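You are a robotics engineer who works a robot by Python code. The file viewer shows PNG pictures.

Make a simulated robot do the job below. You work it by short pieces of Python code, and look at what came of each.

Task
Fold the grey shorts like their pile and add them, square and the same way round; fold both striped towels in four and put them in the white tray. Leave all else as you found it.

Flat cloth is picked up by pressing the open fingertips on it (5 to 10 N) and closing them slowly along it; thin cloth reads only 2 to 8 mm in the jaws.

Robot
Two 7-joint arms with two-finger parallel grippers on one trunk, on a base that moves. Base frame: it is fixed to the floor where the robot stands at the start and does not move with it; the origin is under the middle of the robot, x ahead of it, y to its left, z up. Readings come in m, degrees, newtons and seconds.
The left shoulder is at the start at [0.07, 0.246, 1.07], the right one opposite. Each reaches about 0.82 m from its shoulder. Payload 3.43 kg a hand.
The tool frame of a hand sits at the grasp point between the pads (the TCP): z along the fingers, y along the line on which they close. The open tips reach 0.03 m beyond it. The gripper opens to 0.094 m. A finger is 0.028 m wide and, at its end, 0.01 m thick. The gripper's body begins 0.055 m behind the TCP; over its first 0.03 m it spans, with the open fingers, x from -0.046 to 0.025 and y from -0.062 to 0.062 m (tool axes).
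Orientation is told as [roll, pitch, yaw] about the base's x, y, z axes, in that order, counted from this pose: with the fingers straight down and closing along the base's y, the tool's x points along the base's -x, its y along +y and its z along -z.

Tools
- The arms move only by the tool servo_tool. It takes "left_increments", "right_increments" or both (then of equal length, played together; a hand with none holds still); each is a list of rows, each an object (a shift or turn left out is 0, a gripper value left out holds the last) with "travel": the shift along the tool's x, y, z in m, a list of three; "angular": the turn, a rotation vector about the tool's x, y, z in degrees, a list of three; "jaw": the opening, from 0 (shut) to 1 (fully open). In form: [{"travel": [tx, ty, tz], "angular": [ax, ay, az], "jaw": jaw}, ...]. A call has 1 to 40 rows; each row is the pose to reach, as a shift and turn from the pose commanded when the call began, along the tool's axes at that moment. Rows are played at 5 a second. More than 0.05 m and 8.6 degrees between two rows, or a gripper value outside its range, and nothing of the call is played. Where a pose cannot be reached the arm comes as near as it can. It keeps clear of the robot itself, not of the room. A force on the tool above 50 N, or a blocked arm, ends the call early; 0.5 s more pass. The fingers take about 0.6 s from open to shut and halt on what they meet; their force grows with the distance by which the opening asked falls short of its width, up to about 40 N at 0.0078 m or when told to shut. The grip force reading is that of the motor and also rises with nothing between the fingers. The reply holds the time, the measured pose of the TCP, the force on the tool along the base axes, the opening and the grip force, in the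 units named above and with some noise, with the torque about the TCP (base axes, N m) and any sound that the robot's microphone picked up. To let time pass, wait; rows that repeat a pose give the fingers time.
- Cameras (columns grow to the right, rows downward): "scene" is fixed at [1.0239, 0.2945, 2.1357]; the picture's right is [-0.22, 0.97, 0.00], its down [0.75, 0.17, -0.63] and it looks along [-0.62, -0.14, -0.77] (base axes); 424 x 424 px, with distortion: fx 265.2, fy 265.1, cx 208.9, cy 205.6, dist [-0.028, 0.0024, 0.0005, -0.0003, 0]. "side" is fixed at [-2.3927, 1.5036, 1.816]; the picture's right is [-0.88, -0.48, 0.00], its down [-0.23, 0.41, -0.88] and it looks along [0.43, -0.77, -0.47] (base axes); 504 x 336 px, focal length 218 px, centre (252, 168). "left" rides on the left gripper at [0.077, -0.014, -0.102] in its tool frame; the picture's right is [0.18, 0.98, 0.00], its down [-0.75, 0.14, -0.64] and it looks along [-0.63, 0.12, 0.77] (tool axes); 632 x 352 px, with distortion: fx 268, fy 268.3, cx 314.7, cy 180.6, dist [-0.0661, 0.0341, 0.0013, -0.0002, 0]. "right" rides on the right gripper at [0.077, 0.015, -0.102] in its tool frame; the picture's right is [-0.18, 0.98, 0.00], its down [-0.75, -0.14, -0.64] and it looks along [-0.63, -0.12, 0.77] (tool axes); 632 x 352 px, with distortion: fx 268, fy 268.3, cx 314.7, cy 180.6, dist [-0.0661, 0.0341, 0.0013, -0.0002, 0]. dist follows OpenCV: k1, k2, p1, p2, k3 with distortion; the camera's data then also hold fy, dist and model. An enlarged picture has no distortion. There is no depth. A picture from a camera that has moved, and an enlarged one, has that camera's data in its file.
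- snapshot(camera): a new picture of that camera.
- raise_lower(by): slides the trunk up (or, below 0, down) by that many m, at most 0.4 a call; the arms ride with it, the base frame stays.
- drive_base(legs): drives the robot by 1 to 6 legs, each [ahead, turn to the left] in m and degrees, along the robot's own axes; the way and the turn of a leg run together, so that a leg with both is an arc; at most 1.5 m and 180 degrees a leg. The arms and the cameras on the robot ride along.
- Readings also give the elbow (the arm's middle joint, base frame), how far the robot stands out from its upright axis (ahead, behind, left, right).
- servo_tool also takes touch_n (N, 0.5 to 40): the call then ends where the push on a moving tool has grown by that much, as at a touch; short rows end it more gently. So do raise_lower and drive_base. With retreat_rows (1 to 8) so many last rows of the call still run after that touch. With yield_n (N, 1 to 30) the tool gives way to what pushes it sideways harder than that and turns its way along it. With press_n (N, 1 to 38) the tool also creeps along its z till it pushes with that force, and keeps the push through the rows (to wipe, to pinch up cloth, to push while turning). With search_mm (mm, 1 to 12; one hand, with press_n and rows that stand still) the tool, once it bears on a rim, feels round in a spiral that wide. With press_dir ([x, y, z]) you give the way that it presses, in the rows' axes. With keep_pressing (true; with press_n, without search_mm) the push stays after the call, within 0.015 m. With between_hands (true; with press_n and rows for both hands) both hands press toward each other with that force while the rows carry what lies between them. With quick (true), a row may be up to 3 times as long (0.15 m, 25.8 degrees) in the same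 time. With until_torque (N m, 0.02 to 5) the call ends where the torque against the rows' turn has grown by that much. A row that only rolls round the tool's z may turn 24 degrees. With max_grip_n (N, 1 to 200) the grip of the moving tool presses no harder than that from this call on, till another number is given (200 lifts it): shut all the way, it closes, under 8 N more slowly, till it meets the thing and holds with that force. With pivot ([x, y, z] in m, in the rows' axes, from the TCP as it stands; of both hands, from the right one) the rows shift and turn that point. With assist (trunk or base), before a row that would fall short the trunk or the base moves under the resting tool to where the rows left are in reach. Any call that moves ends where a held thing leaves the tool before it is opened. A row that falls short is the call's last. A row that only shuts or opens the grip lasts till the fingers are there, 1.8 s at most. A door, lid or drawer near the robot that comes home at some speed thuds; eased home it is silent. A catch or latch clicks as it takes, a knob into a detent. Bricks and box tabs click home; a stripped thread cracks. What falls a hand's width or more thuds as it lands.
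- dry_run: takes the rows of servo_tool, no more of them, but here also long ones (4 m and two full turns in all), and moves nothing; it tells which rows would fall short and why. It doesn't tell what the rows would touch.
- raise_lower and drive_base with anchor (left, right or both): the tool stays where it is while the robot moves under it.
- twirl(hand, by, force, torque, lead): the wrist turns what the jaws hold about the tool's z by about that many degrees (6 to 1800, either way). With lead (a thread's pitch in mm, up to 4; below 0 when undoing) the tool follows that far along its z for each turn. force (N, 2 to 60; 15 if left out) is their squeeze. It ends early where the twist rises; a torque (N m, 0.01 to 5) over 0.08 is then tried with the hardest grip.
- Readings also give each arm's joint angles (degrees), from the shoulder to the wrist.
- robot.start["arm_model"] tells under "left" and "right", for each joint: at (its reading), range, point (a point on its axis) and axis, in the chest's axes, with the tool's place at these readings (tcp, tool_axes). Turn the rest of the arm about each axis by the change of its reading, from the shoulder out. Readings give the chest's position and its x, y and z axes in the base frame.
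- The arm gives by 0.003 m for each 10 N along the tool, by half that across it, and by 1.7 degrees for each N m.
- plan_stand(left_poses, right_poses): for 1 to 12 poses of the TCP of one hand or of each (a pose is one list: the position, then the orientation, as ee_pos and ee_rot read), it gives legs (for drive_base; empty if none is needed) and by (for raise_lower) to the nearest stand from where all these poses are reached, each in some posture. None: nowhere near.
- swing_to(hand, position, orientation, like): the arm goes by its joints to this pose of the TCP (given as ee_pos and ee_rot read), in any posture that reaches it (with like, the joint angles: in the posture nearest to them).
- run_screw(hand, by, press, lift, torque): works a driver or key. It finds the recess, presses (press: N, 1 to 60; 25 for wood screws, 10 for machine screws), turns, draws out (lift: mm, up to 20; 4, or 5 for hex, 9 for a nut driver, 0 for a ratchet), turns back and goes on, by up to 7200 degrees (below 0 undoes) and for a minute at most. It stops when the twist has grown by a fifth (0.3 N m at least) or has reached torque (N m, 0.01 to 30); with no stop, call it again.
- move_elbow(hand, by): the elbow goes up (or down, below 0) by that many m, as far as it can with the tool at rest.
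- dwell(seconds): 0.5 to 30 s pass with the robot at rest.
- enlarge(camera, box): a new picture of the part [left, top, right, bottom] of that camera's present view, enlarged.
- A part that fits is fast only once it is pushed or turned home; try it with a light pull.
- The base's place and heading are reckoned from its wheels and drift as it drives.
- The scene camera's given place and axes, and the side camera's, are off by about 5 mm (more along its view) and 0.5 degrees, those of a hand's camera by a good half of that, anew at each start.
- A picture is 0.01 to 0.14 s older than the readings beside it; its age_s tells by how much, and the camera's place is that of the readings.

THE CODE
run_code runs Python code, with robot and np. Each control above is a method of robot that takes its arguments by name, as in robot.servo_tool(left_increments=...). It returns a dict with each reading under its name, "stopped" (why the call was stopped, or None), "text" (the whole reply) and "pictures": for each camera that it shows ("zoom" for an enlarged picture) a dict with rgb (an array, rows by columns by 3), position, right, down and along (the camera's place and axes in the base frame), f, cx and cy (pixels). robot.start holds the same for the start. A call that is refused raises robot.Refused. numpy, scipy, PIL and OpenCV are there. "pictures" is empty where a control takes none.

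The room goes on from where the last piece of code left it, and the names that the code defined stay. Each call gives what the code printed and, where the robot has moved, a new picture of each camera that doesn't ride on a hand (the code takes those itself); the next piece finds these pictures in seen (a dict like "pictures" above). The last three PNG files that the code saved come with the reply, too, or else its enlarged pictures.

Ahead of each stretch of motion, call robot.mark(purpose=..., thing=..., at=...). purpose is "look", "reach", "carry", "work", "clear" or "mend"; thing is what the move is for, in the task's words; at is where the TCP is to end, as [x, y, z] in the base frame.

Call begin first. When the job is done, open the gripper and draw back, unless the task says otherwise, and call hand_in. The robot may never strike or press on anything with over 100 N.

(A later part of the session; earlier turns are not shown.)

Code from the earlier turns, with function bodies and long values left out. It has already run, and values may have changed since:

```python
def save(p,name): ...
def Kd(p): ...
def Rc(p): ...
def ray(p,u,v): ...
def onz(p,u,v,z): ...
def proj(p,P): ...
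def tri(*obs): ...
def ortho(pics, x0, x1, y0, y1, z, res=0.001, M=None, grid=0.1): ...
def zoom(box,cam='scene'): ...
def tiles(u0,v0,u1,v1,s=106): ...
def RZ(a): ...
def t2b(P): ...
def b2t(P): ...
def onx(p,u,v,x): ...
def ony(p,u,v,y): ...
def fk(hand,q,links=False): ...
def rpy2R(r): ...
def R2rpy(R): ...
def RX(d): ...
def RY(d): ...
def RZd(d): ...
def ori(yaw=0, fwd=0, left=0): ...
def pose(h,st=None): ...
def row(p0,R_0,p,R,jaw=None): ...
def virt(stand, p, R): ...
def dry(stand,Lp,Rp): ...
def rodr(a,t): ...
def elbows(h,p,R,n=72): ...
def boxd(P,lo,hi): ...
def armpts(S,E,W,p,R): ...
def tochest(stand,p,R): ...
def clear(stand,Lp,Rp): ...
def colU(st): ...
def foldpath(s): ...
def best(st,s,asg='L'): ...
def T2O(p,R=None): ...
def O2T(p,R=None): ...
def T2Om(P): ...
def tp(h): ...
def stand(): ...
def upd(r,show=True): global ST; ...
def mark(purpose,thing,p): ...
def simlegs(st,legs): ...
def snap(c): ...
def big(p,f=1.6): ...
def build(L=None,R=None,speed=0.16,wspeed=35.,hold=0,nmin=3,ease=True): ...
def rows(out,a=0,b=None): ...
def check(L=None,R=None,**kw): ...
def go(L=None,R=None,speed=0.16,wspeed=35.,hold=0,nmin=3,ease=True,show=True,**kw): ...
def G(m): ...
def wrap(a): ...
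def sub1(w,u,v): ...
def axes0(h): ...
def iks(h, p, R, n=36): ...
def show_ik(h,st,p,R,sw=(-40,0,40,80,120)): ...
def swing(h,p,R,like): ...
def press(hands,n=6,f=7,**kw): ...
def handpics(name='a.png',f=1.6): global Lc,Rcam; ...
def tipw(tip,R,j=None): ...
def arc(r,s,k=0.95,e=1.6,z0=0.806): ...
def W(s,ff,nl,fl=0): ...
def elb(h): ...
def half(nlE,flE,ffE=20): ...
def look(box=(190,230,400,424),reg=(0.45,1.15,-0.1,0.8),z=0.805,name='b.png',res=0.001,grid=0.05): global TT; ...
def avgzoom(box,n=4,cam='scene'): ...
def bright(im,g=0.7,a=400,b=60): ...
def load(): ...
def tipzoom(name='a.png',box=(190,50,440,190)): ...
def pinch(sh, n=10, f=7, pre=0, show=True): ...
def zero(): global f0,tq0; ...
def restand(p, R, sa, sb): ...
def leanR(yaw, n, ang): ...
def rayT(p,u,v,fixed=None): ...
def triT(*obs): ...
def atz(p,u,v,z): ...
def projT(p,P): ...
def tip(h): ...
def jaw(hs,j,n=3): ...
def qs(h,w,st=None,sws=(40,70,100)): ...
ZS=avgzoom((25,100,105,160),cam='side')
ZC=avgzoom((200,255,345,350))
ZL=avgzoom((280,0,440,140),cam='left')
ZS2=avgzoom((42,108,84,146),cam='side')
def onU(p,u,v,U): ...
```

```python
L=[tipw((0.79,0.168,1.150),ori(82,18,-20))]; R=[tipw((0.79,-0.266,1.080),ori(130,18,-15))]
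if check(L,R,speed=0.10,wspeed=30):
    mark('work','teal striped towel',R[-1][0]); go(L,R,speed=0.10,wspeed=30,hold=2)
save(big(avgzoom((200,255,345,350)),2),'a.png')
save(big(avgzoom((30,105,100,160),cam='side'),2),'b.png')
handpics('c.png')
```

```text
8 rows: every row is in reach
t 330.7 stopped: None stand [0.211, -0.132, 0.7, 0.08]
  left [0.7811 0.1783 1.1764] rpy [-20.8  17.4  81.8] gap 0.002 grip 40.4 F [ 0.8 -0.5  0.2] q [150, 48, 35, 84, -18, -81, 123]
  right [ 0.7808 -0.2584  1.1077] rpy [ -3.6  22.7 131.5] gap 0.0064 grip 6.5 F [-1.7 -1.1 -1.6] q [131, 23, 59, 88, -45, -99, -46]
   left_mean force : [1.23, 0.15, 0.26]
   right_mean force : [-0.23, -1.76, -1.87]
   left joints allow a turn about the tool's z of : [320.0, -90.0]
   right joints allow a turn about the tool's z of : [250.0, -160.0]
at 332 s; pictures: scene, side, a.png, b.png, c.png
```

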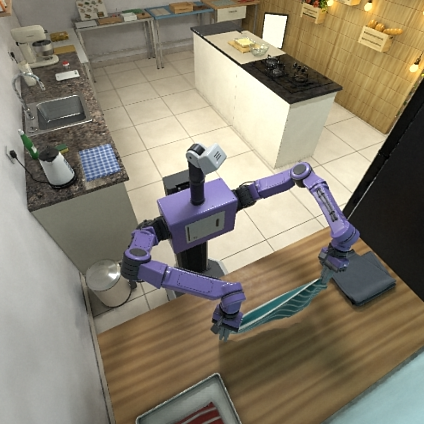

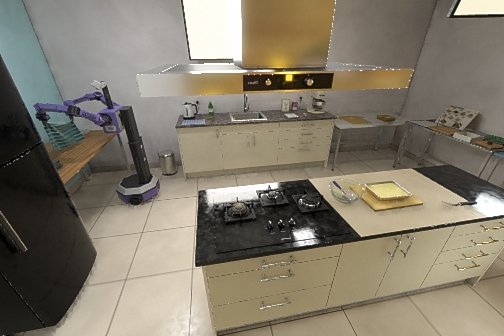

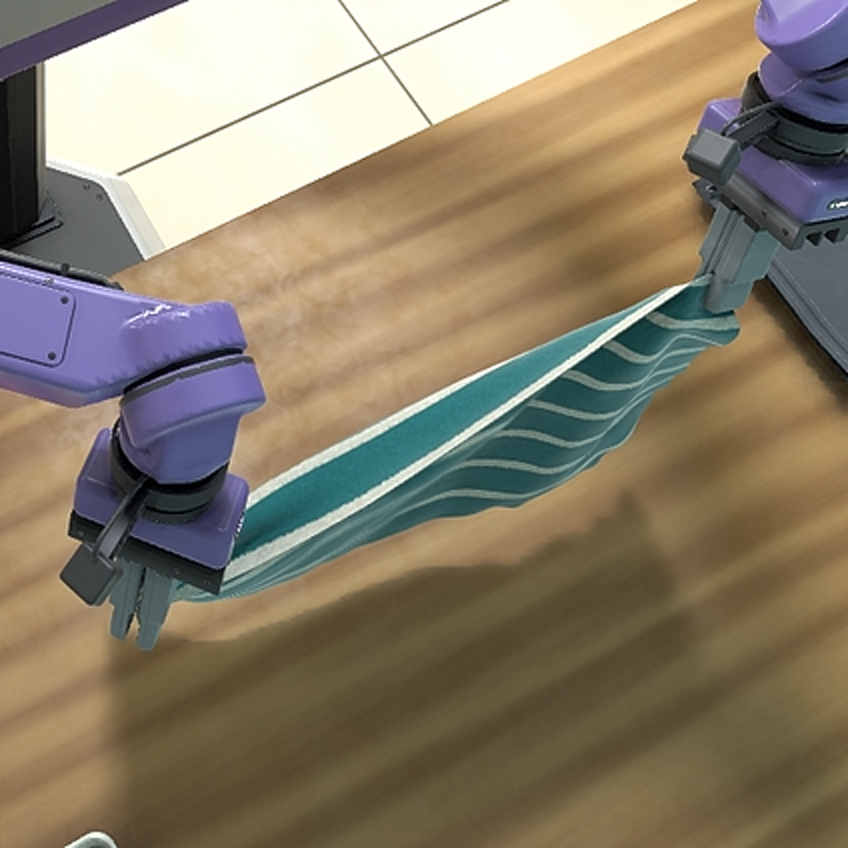

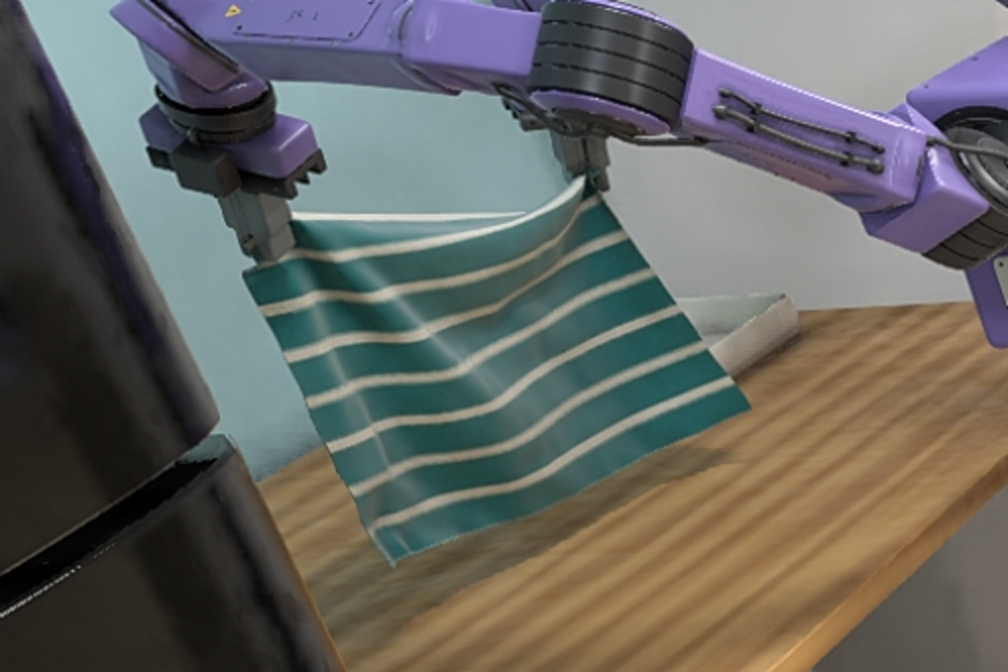

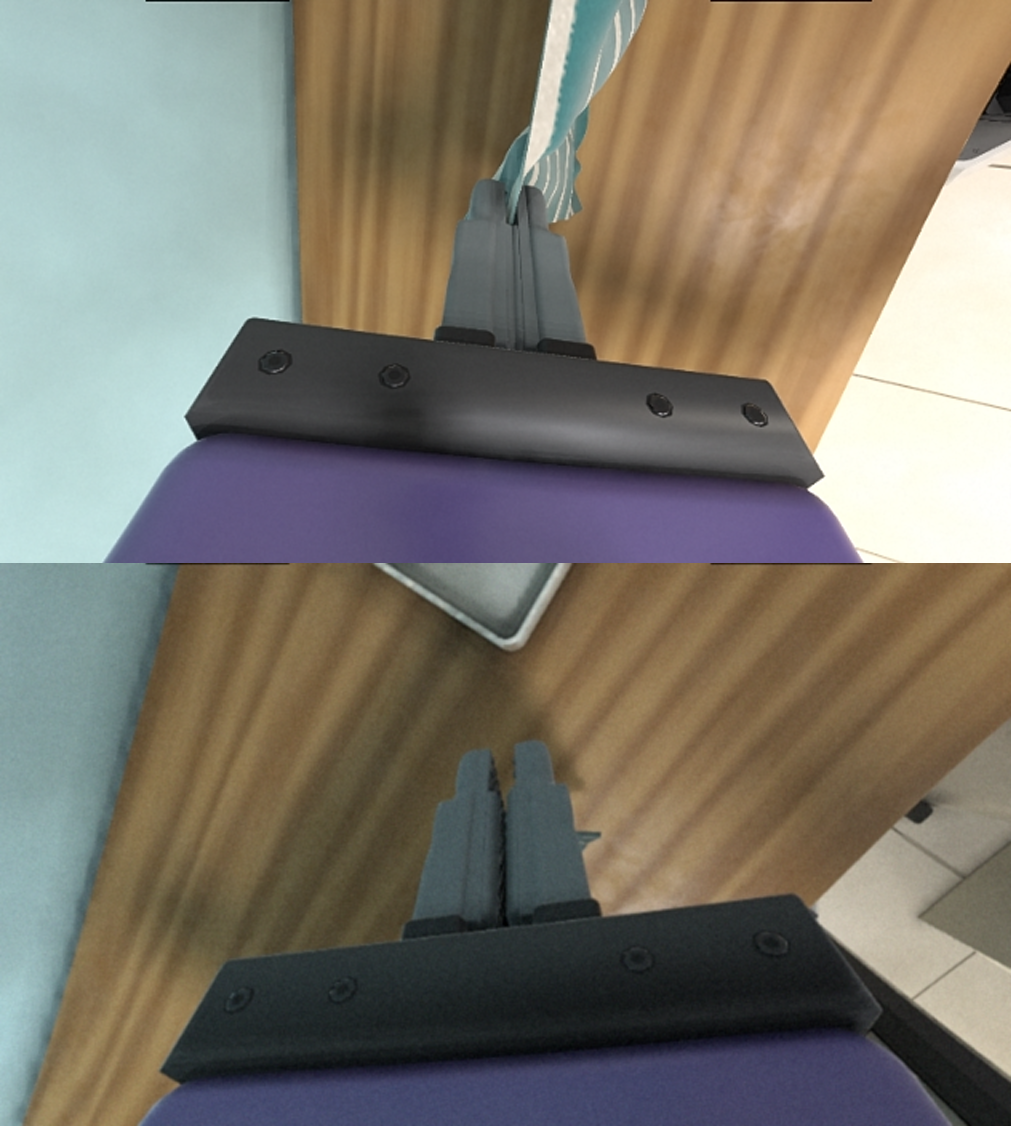

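```python
L=[tipw((u,0.168,z),ori(82,f,l)) for u,z,f,l in [(0.775,1.11,18,-20),(0.715,1.05,16,-18),(0.635,0.975,12,-15),(0.555,0.92,6,-12)]]
R=[tipw((u,v,z),ori(y,f,l)) for u,v,z,y,f,l in [(0.775,-0.267,1.052,130,18,-15),(0.725,-0.269,1.012,128,16,-15),(0.655,-0.270,0.952,120,12,-15),(0.585,-0.270,0.905,110,6,-12)]]
if check(L,R,speed=0.12):
    mark('work','teal striped towel',L[-1][0]); go(L,R,speed=0.12,hold=1)
    look(box=(150,240,330,400),reg=(0.45,0.95,-0.4,0.3),z=0.802,res=0.0007)
    save(big(avgzoom((40,115,110,170),cam='side'),2),'a.png')
    handpics('c.png')
```

```text
16 rows: every row is in reach
t 338.7 stopped: None stand [0.211, -0.132, 0.7, 0.081]
  left [0.5504 0.1735 0.9504] rpy [-7.6 10.9 82.3] gap 0.002 grip 40.2 F [ 1.4 -0.2  0.7] q [143, 105, 37, 140, -61, -104, 155]
  right [ 0.5815 -0.2644  0.9329] rpy [ -1.4  13.3 110.7] gap 0.0064 grip 7.0 F [-0.3 -1.8 -1.9] q [130, 29, 47, 130, -59, -77, -2]
   left joints allow a turn about the tool's z of : [340.0, -20.0]
   right joints allow a turn about the tool's z of : [230.0, -210.0]
at 340 s; pictures: scene, side, b.png, a.png, c.png
```

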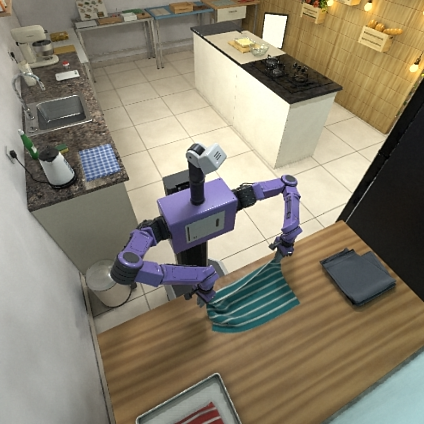

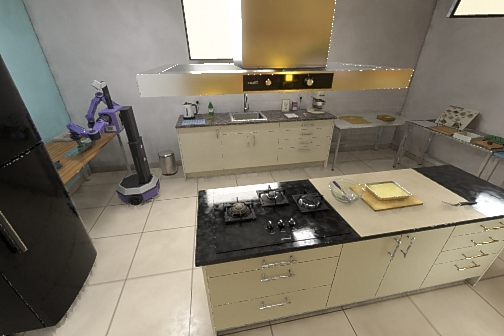

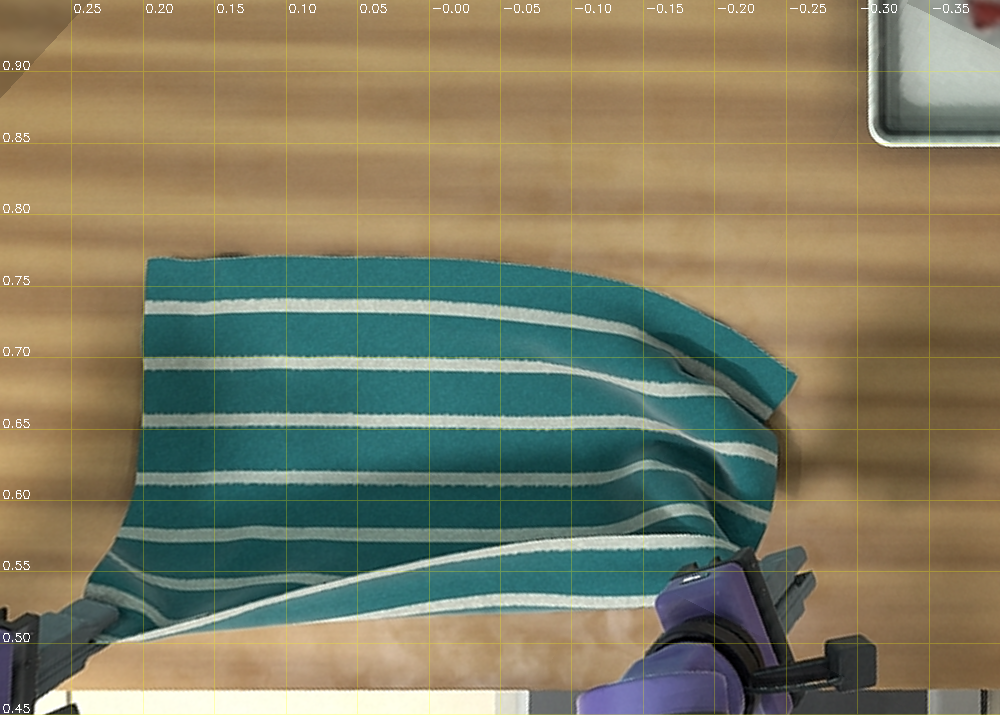

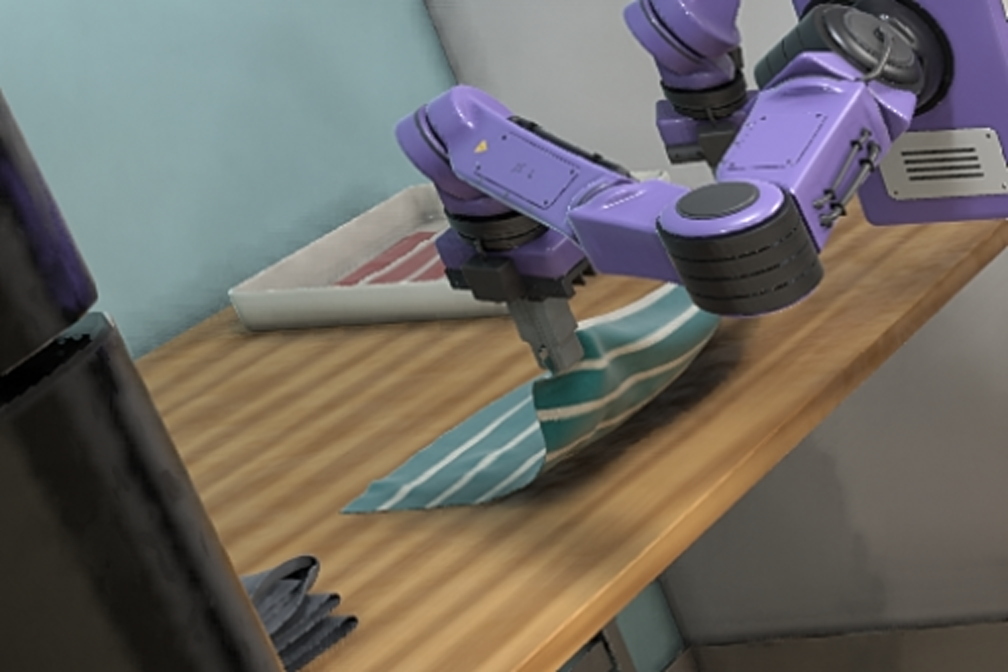

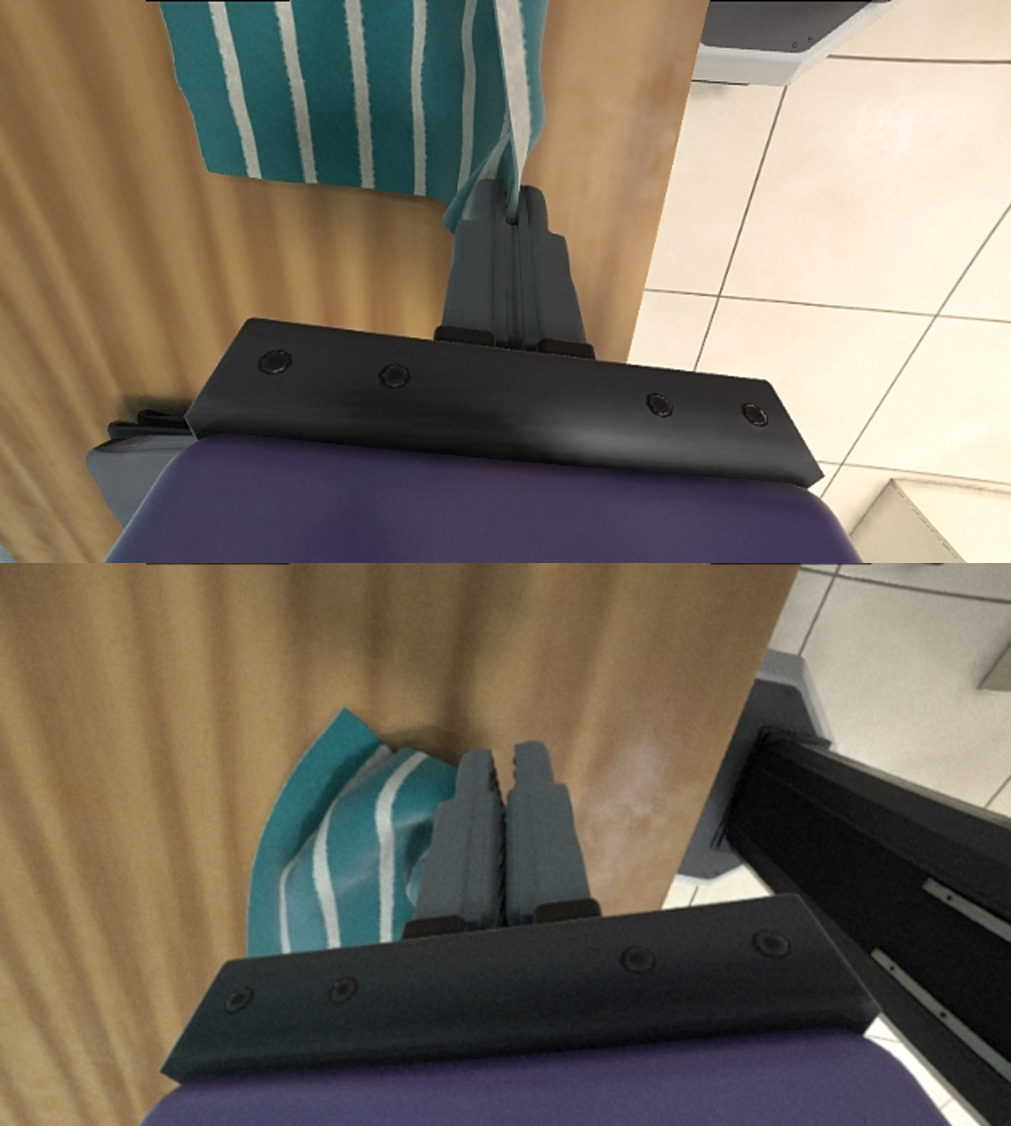

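```python
L=[tipw((u,0.172,z),ori(82,f,l)) for u,z,f,l in [(0.535,0.955,-2,-14),(0.505,0.972,-10,-16),(0.490,0.935,-13,-16)]]
R=[tipw((u,v,z),ori(y,f,l)) for u,v,z,y,f,l in [(0.555,-0.266,0.93,108,0,-12),(0.515,-0.266,0.942,105,-8,-12),(0.505,-0.266,0.908,103,-10,-12)]]
if check(L,R,speed=0.08,wspeed=20):
    mark('work','teal striped towel',L[-1][0]); go(L,R,speed=0.08,wspeed=20,hold=1)
    look(box=(150,240,330,400),reg=(0.40,0.90,-0.4,0.3),z=0.802,res=0.0007)
    save(big(avgzoom((40,115,110,170),cam='side'),2),'a.png')
    handpics('c.png')
```

```text
10 rows: every row is in reach
t 345.9 stopped: None stand [0.211, -0.132, 0.7, 0.08]
  left [0.4969 0.1801 0.9629] rpy [10.8 17.8 81.6] gap 0.002 grip 40.0 F [ 0.9 -1.1  0.6] q [137, 104, 44, 137, -33, -122, 161]
  right [ 0.5105 -0.2596  0.9368] rpy [ 12.2   9.3 102.9] gap 0.0064 grip 6.5 F [-1.  -1.2 -2.2] q [132, 29, 48, 133, -40, -78, 1]
   left joints allow a turn about the tool's z of : [360.0, -10.0]
   right joints allow a turn about the tool's z of : [210.0, -230.0]
at 346 s; pictures: scene, side, b.png, a.png, c.png
```

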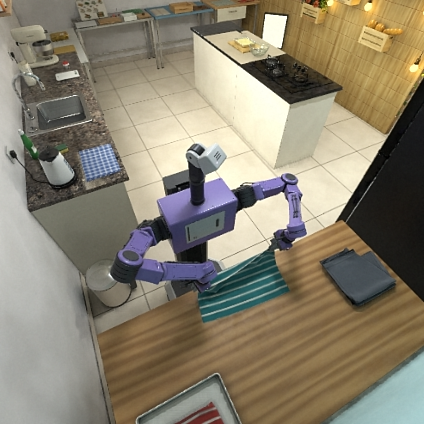

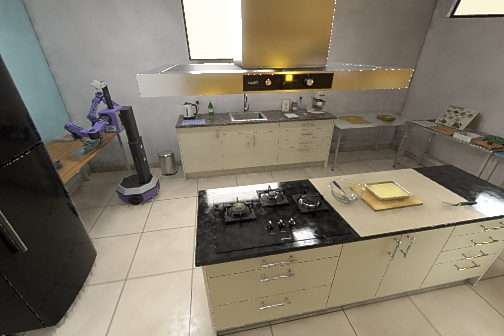

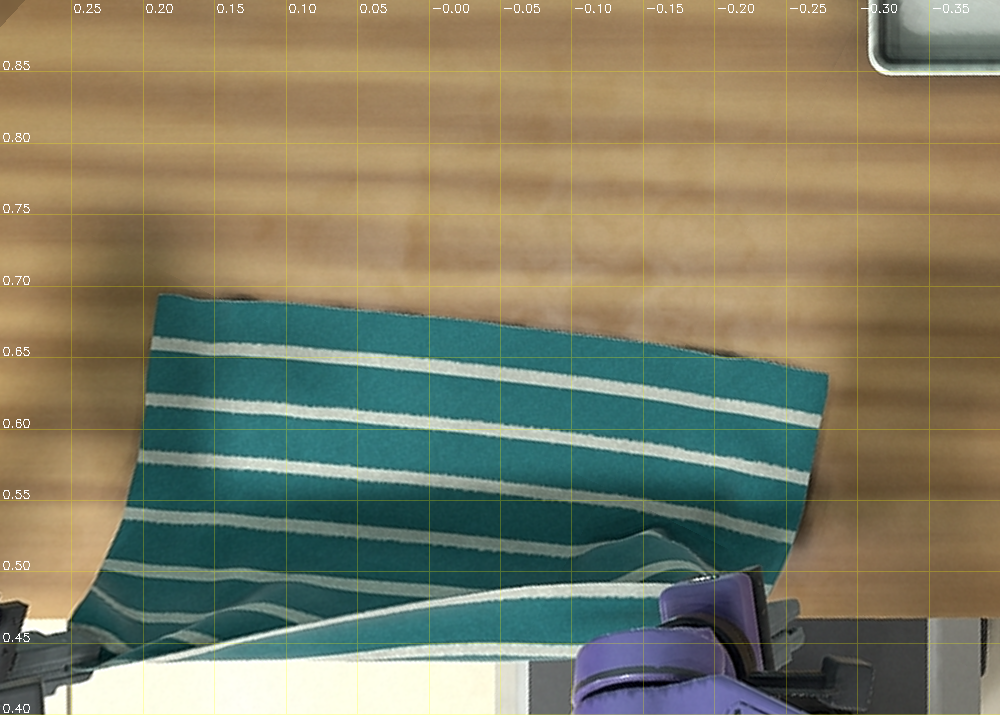

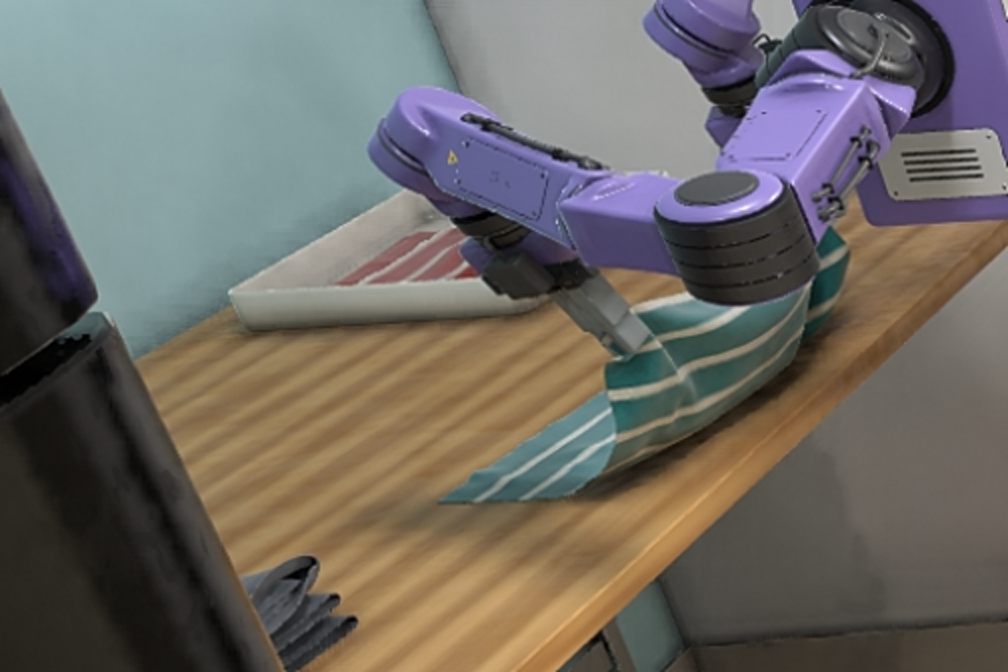

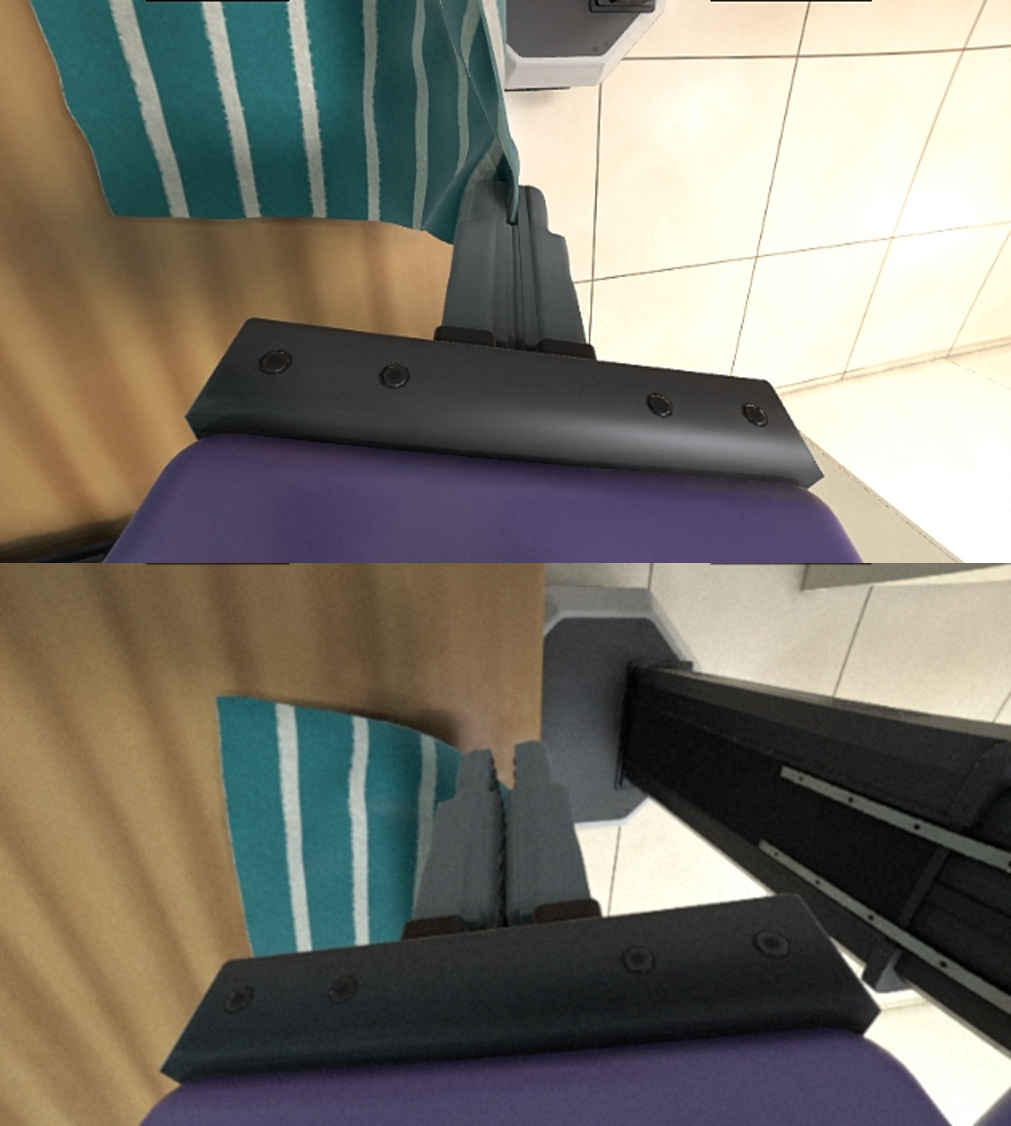

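```python
FL=np.array([0.694,0.189]); FR=np.array([0.638,-0.279]); e=(FL-FR)/np.linalg.norm(FL-FR); n_=np.array([e[1],-e[0]])
def PL(d,h,s=0.020): return np.r_[FL-d*n_-s*e,0.8+h]
def PR(d,h,s=0.016): return np.r_[FR-d*n_+s*e,0.8+h]
L=[tipw(PL(d,h,s),ori(83,f,l)) for d,h,s,f,l in [(0.18,0.118,0.028,-12,-14),(0.135,0.105,0.02,-12,-12),(0.085,0.078,0.02,-14,-10),(0.055,0.052,0.02,-16,-8)]]
R=[tipw(PR(d,h,s),ori(y,f,l)) for d,h,s,y,f,l in [(0.148,0.080,0.008,100,-9,-12),(0.145,0.062,0.014,97,-7,-10),(0.125,0.055,0.015,94,-5,-8),(0.105,0.042,0.015,92,-4,-8)]]
print([np.linalg.norm((a[0]+0.03*a[1][:,2])-(b[0]+0.03*b[1][:,2])).round(4) for a,b in zip(L,R)], np.linalg.norm(tip('left')-tip('right')))
if check(L,R,speed=0.08,wspeed=20):
    mark('work','teal striped towel',L[-1][0]); go(L,R,speed=0.08,wspeed=20,hold=1)
    look(box=(150,240,330,400),reg=(0.40,0.90,-0.4,0.3),z=0.802,res=0.0007)
    save(big(avgzoom((40,115,110,170),cam='side'),2),'a.png')
    handpics('c.png')
```

```text
[np.float64(0.4382), np.float64(0.4396), np.float64(0.4388), np.float64(0.4393)] 0.4388053490339016
14 rows: every row is in reach
t 349.3 stopped: None stand [0.211, -0.132, 0.7, 0.081]
  left [0.6446 0.1795 0.8808] rpy [14.9 10.  83.2] gap 0.002 grip 40.3 F [ 1.  -0.5  0.9] q [119, 57, 39, 102, -38, -85, 134]
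  right [ 0.5374 -0.2475  0.8721] rpy [ 4.4  7.8 92.1] gap 0.0064 grip 7.5 F [-0.8 -0.9 -1.7] q [124, 23, 43, 129, -59, -65, 13]
   left joints allow a turn about the tool's z of : [320.0, -110.0]
   right joints allow a turn about the tool's z of : [200.0, -200.0]
at 349 s; pictures: scene, side, b.png, a.png, c.png
```

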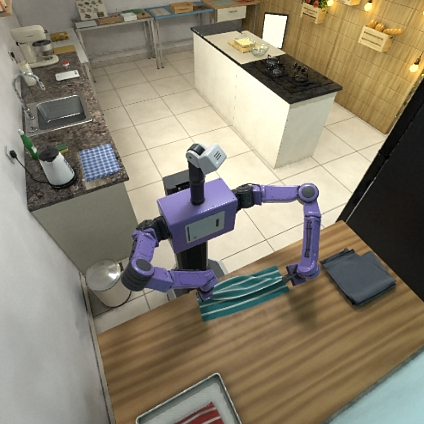

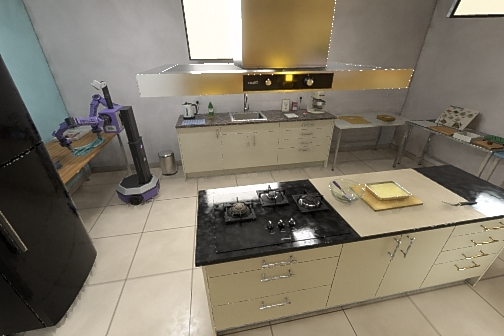

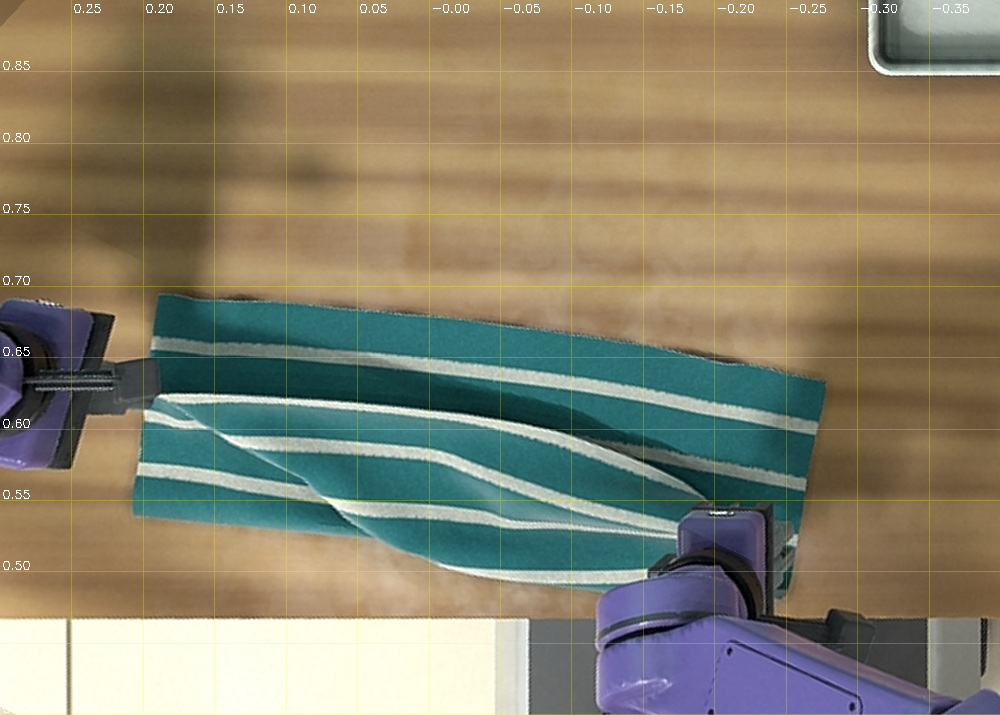

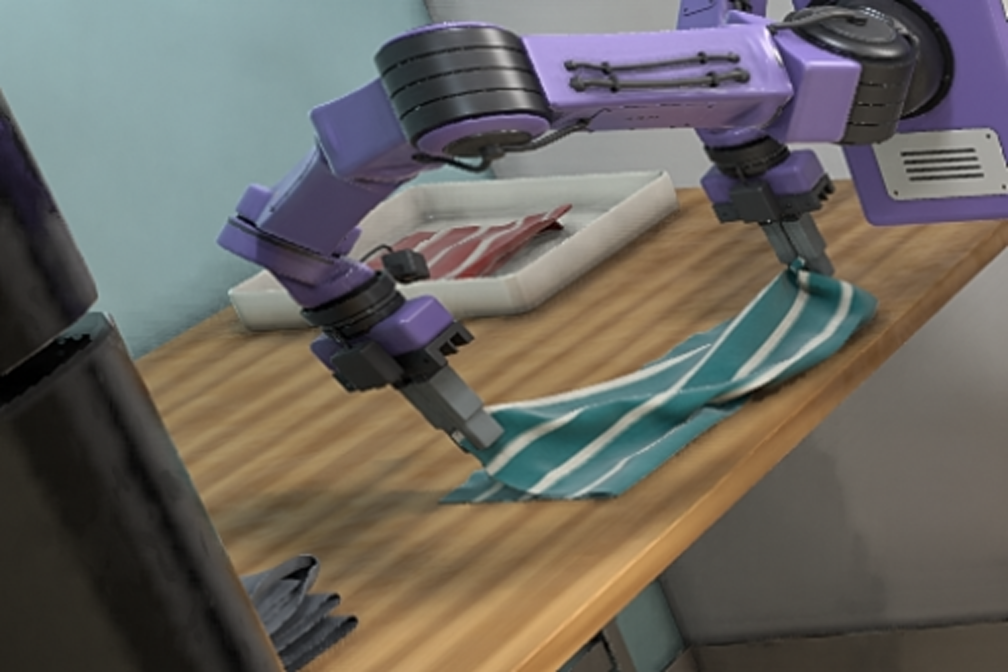

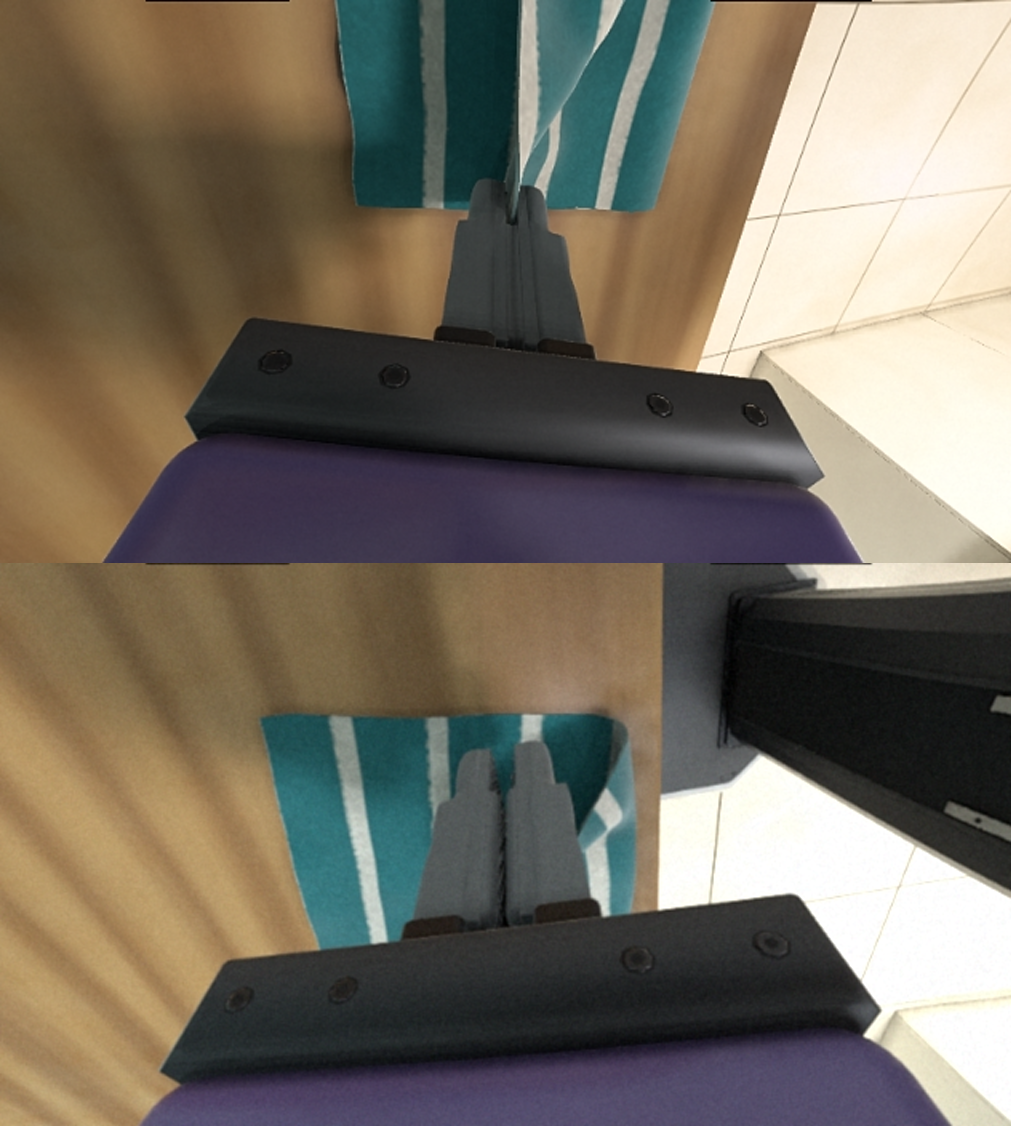

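```python
save(big(avgzoom((86,128,106,148),cam='side'),2),'a.png')
save(big(avgzoom((280,80,420,230),cam='right'),1.6),'c.png')
save(big(avgzoom((190,255,295,330)),2.2),'b.png')
```

```text
at 349 s; pictures: a.png, c.png, b.png
```

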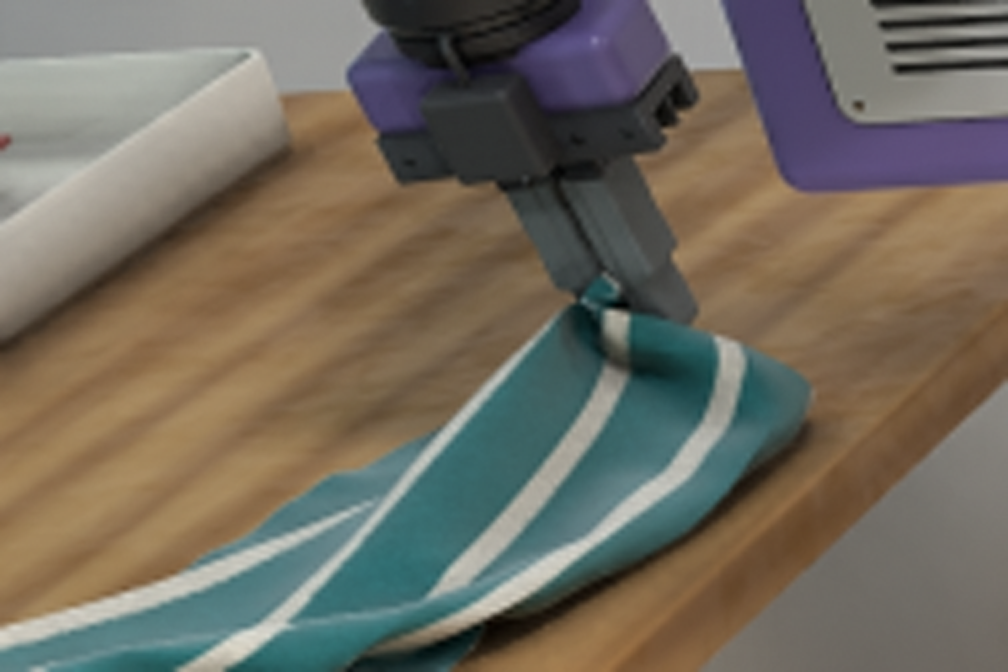

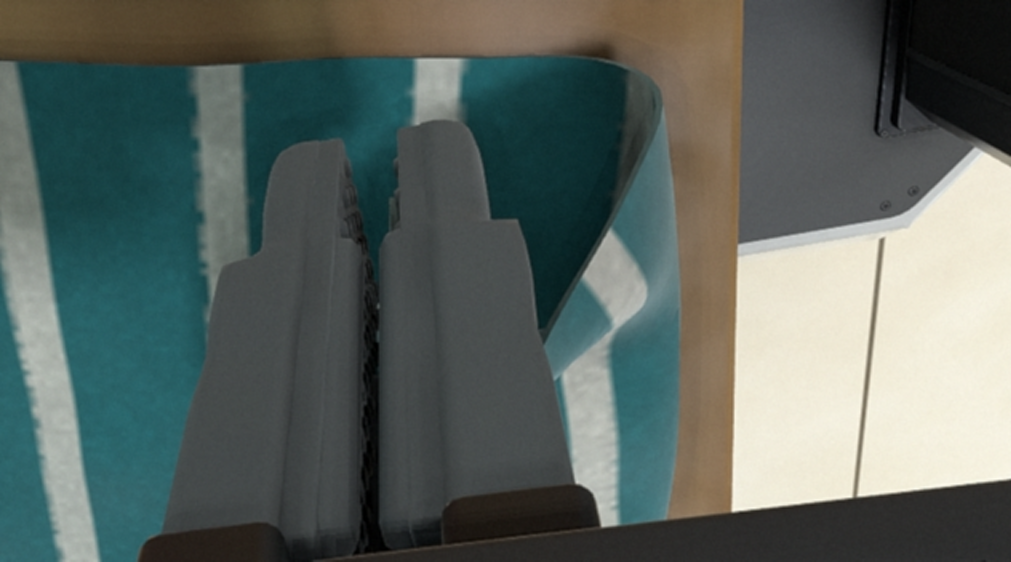

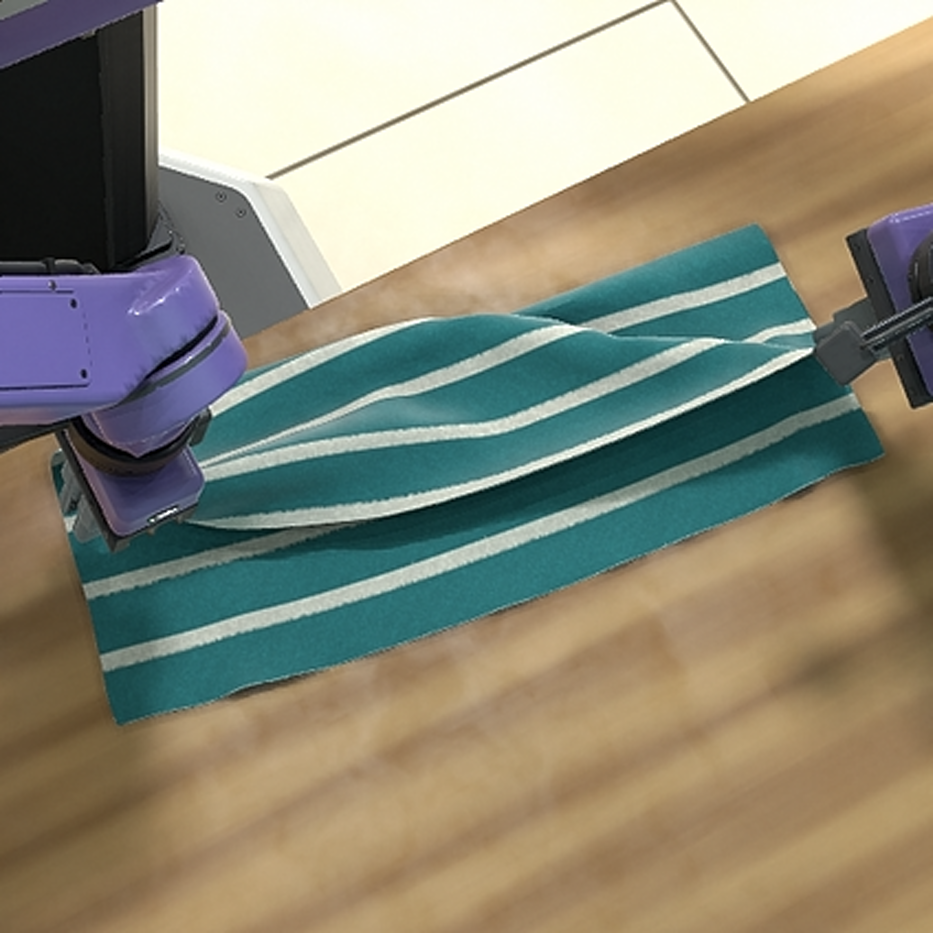

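```python
L=[tipw(PL(0.034,0.036,0.019),ori(83,-18,-7)),tipw(PL(0.022,0.020,0.019),ori(83,-20,-6))]
R=[tipw(PR(0.088,0.030,0.012),ori(88,-2,-8)),tipw(PR(0.074,0.018,0.010),ori(85,0,-8))]
if check(L,R,speed=0.05,wspeed=20):
    mark('work','teal striped towel',L[-1][0]); go(L,R,speed=0.05,wspeed=20,show=False)
    R=[tipw(PR(0.072,0.019,0.008),ori(85,0,-8),G(0.025)),tipw(PR(0.068,0.035,-0.03),ori(85,0,-6),G(0.04)),tipw(PR(0.055,0.09,-0.075),ori(85,0,0),G(0.045))]
    mark('clear','teal striped towel',R[-1][0]); go(None,R,speed=0.10,wspeed=20,hold=1)
    look(box=(150,240,330,400),reg=(0.40,0.90,-0.4,0.3),z=0.802,res=0.0007)
    save(big(avgzoom((60,125,110,162),cam='side'),2),'a.png')
    handpics('c.png')
```

```text
7 rows: every row is in reach
t 353.8 stopped: None stand [0.211, -0.132, 0.7, 0.08]
  left [0.6804 0.1758 0.8477] rpy [19.3  8.3 83.1] gap 0.002 grip 39.7 F [ 1.5 -0.6  0.5] q [110, 45, 40, 87, -31, -86, 130]
  right [ 0.5743 -0.3467  0.9201] rpy [ 0.1 -0.1 85.1] gap 0.0448 grip 0.0 F [-0.8 -1.1 -1.8] q [141, 51, 28, 135, -61, -68, -2]
   right joints allow a turn about the tool's z of : [270.0, -180.0]
at 354 s; pictures: scene, side, b.png, a.png, c.png
```

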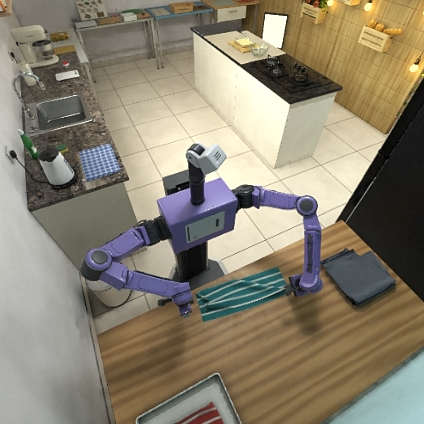

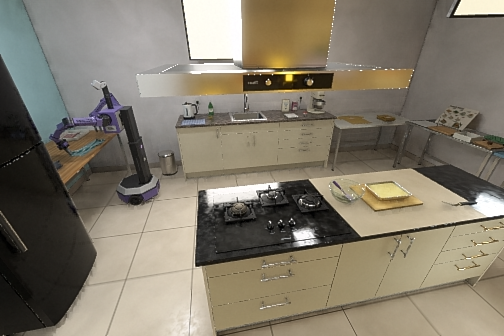

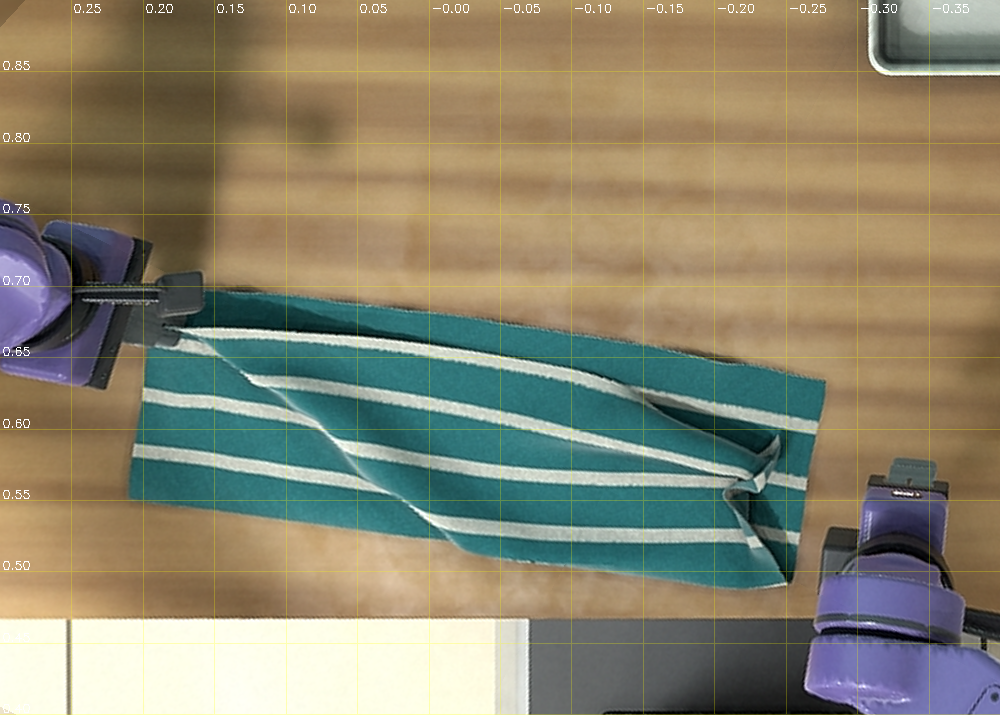

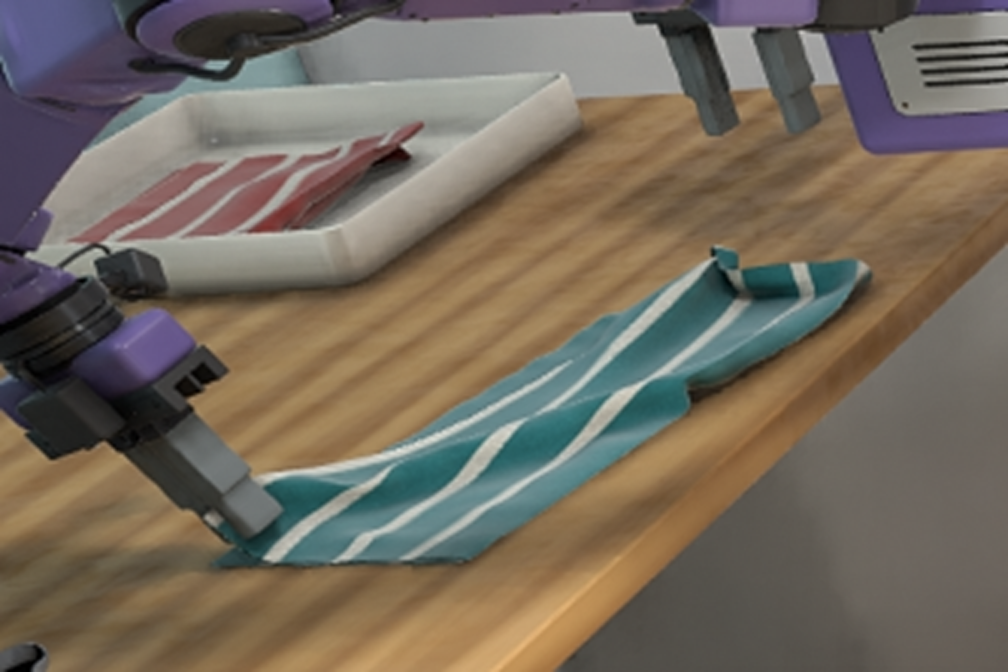

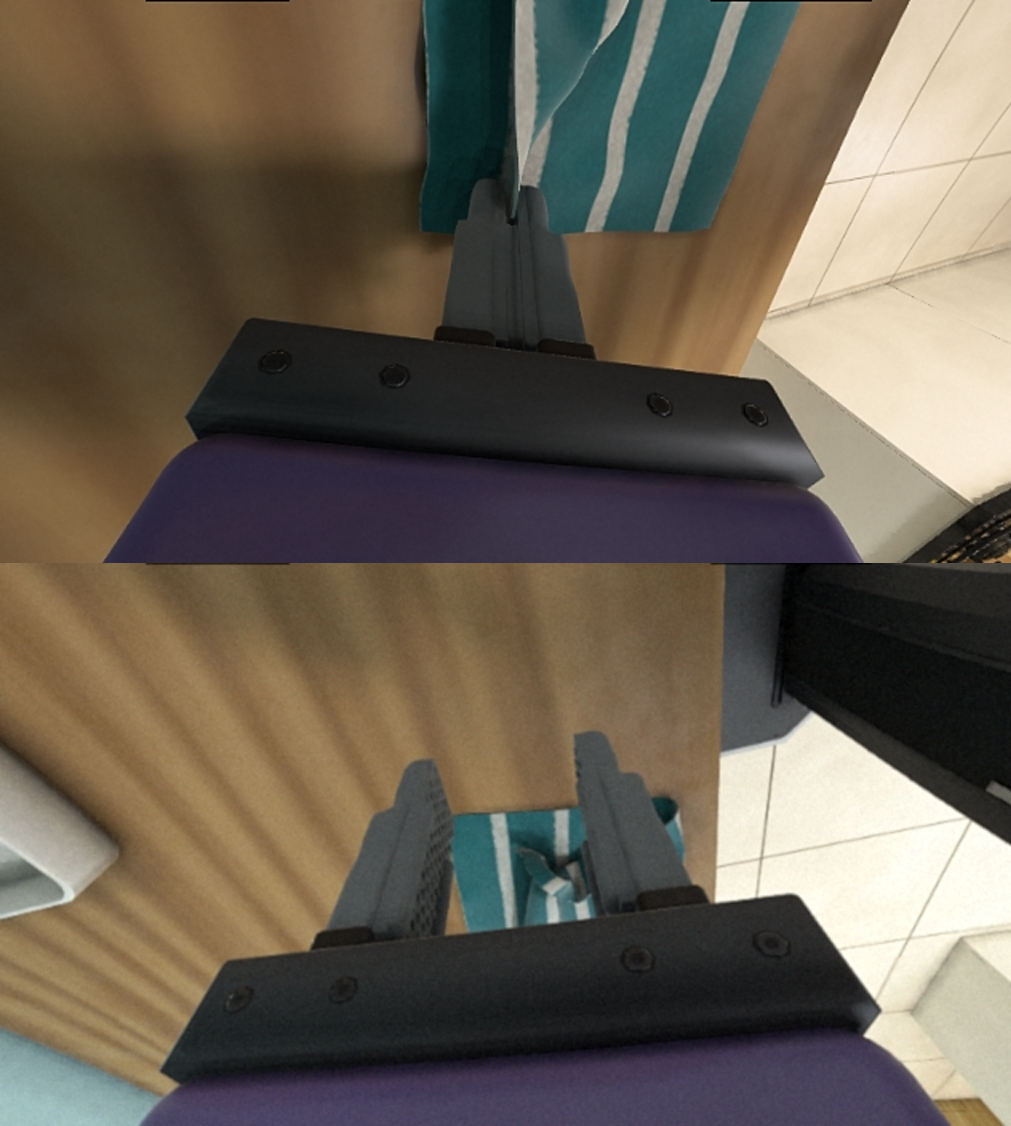

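```python
ZA=avgzoom((192,285,228,321),n=6); save(big(ZA,2.2),'a.png')
ZR=avgzoom((305,150,400,230),cam='right',n=6); save(big(ZR,1.7),'c.png')
ZB=avgzoom((88,133,106,147),cam='side',n=6); save(big(ZB,2),'b.png')
```

```text
at 354 s; pictures: a.png, c.png, b.png
```

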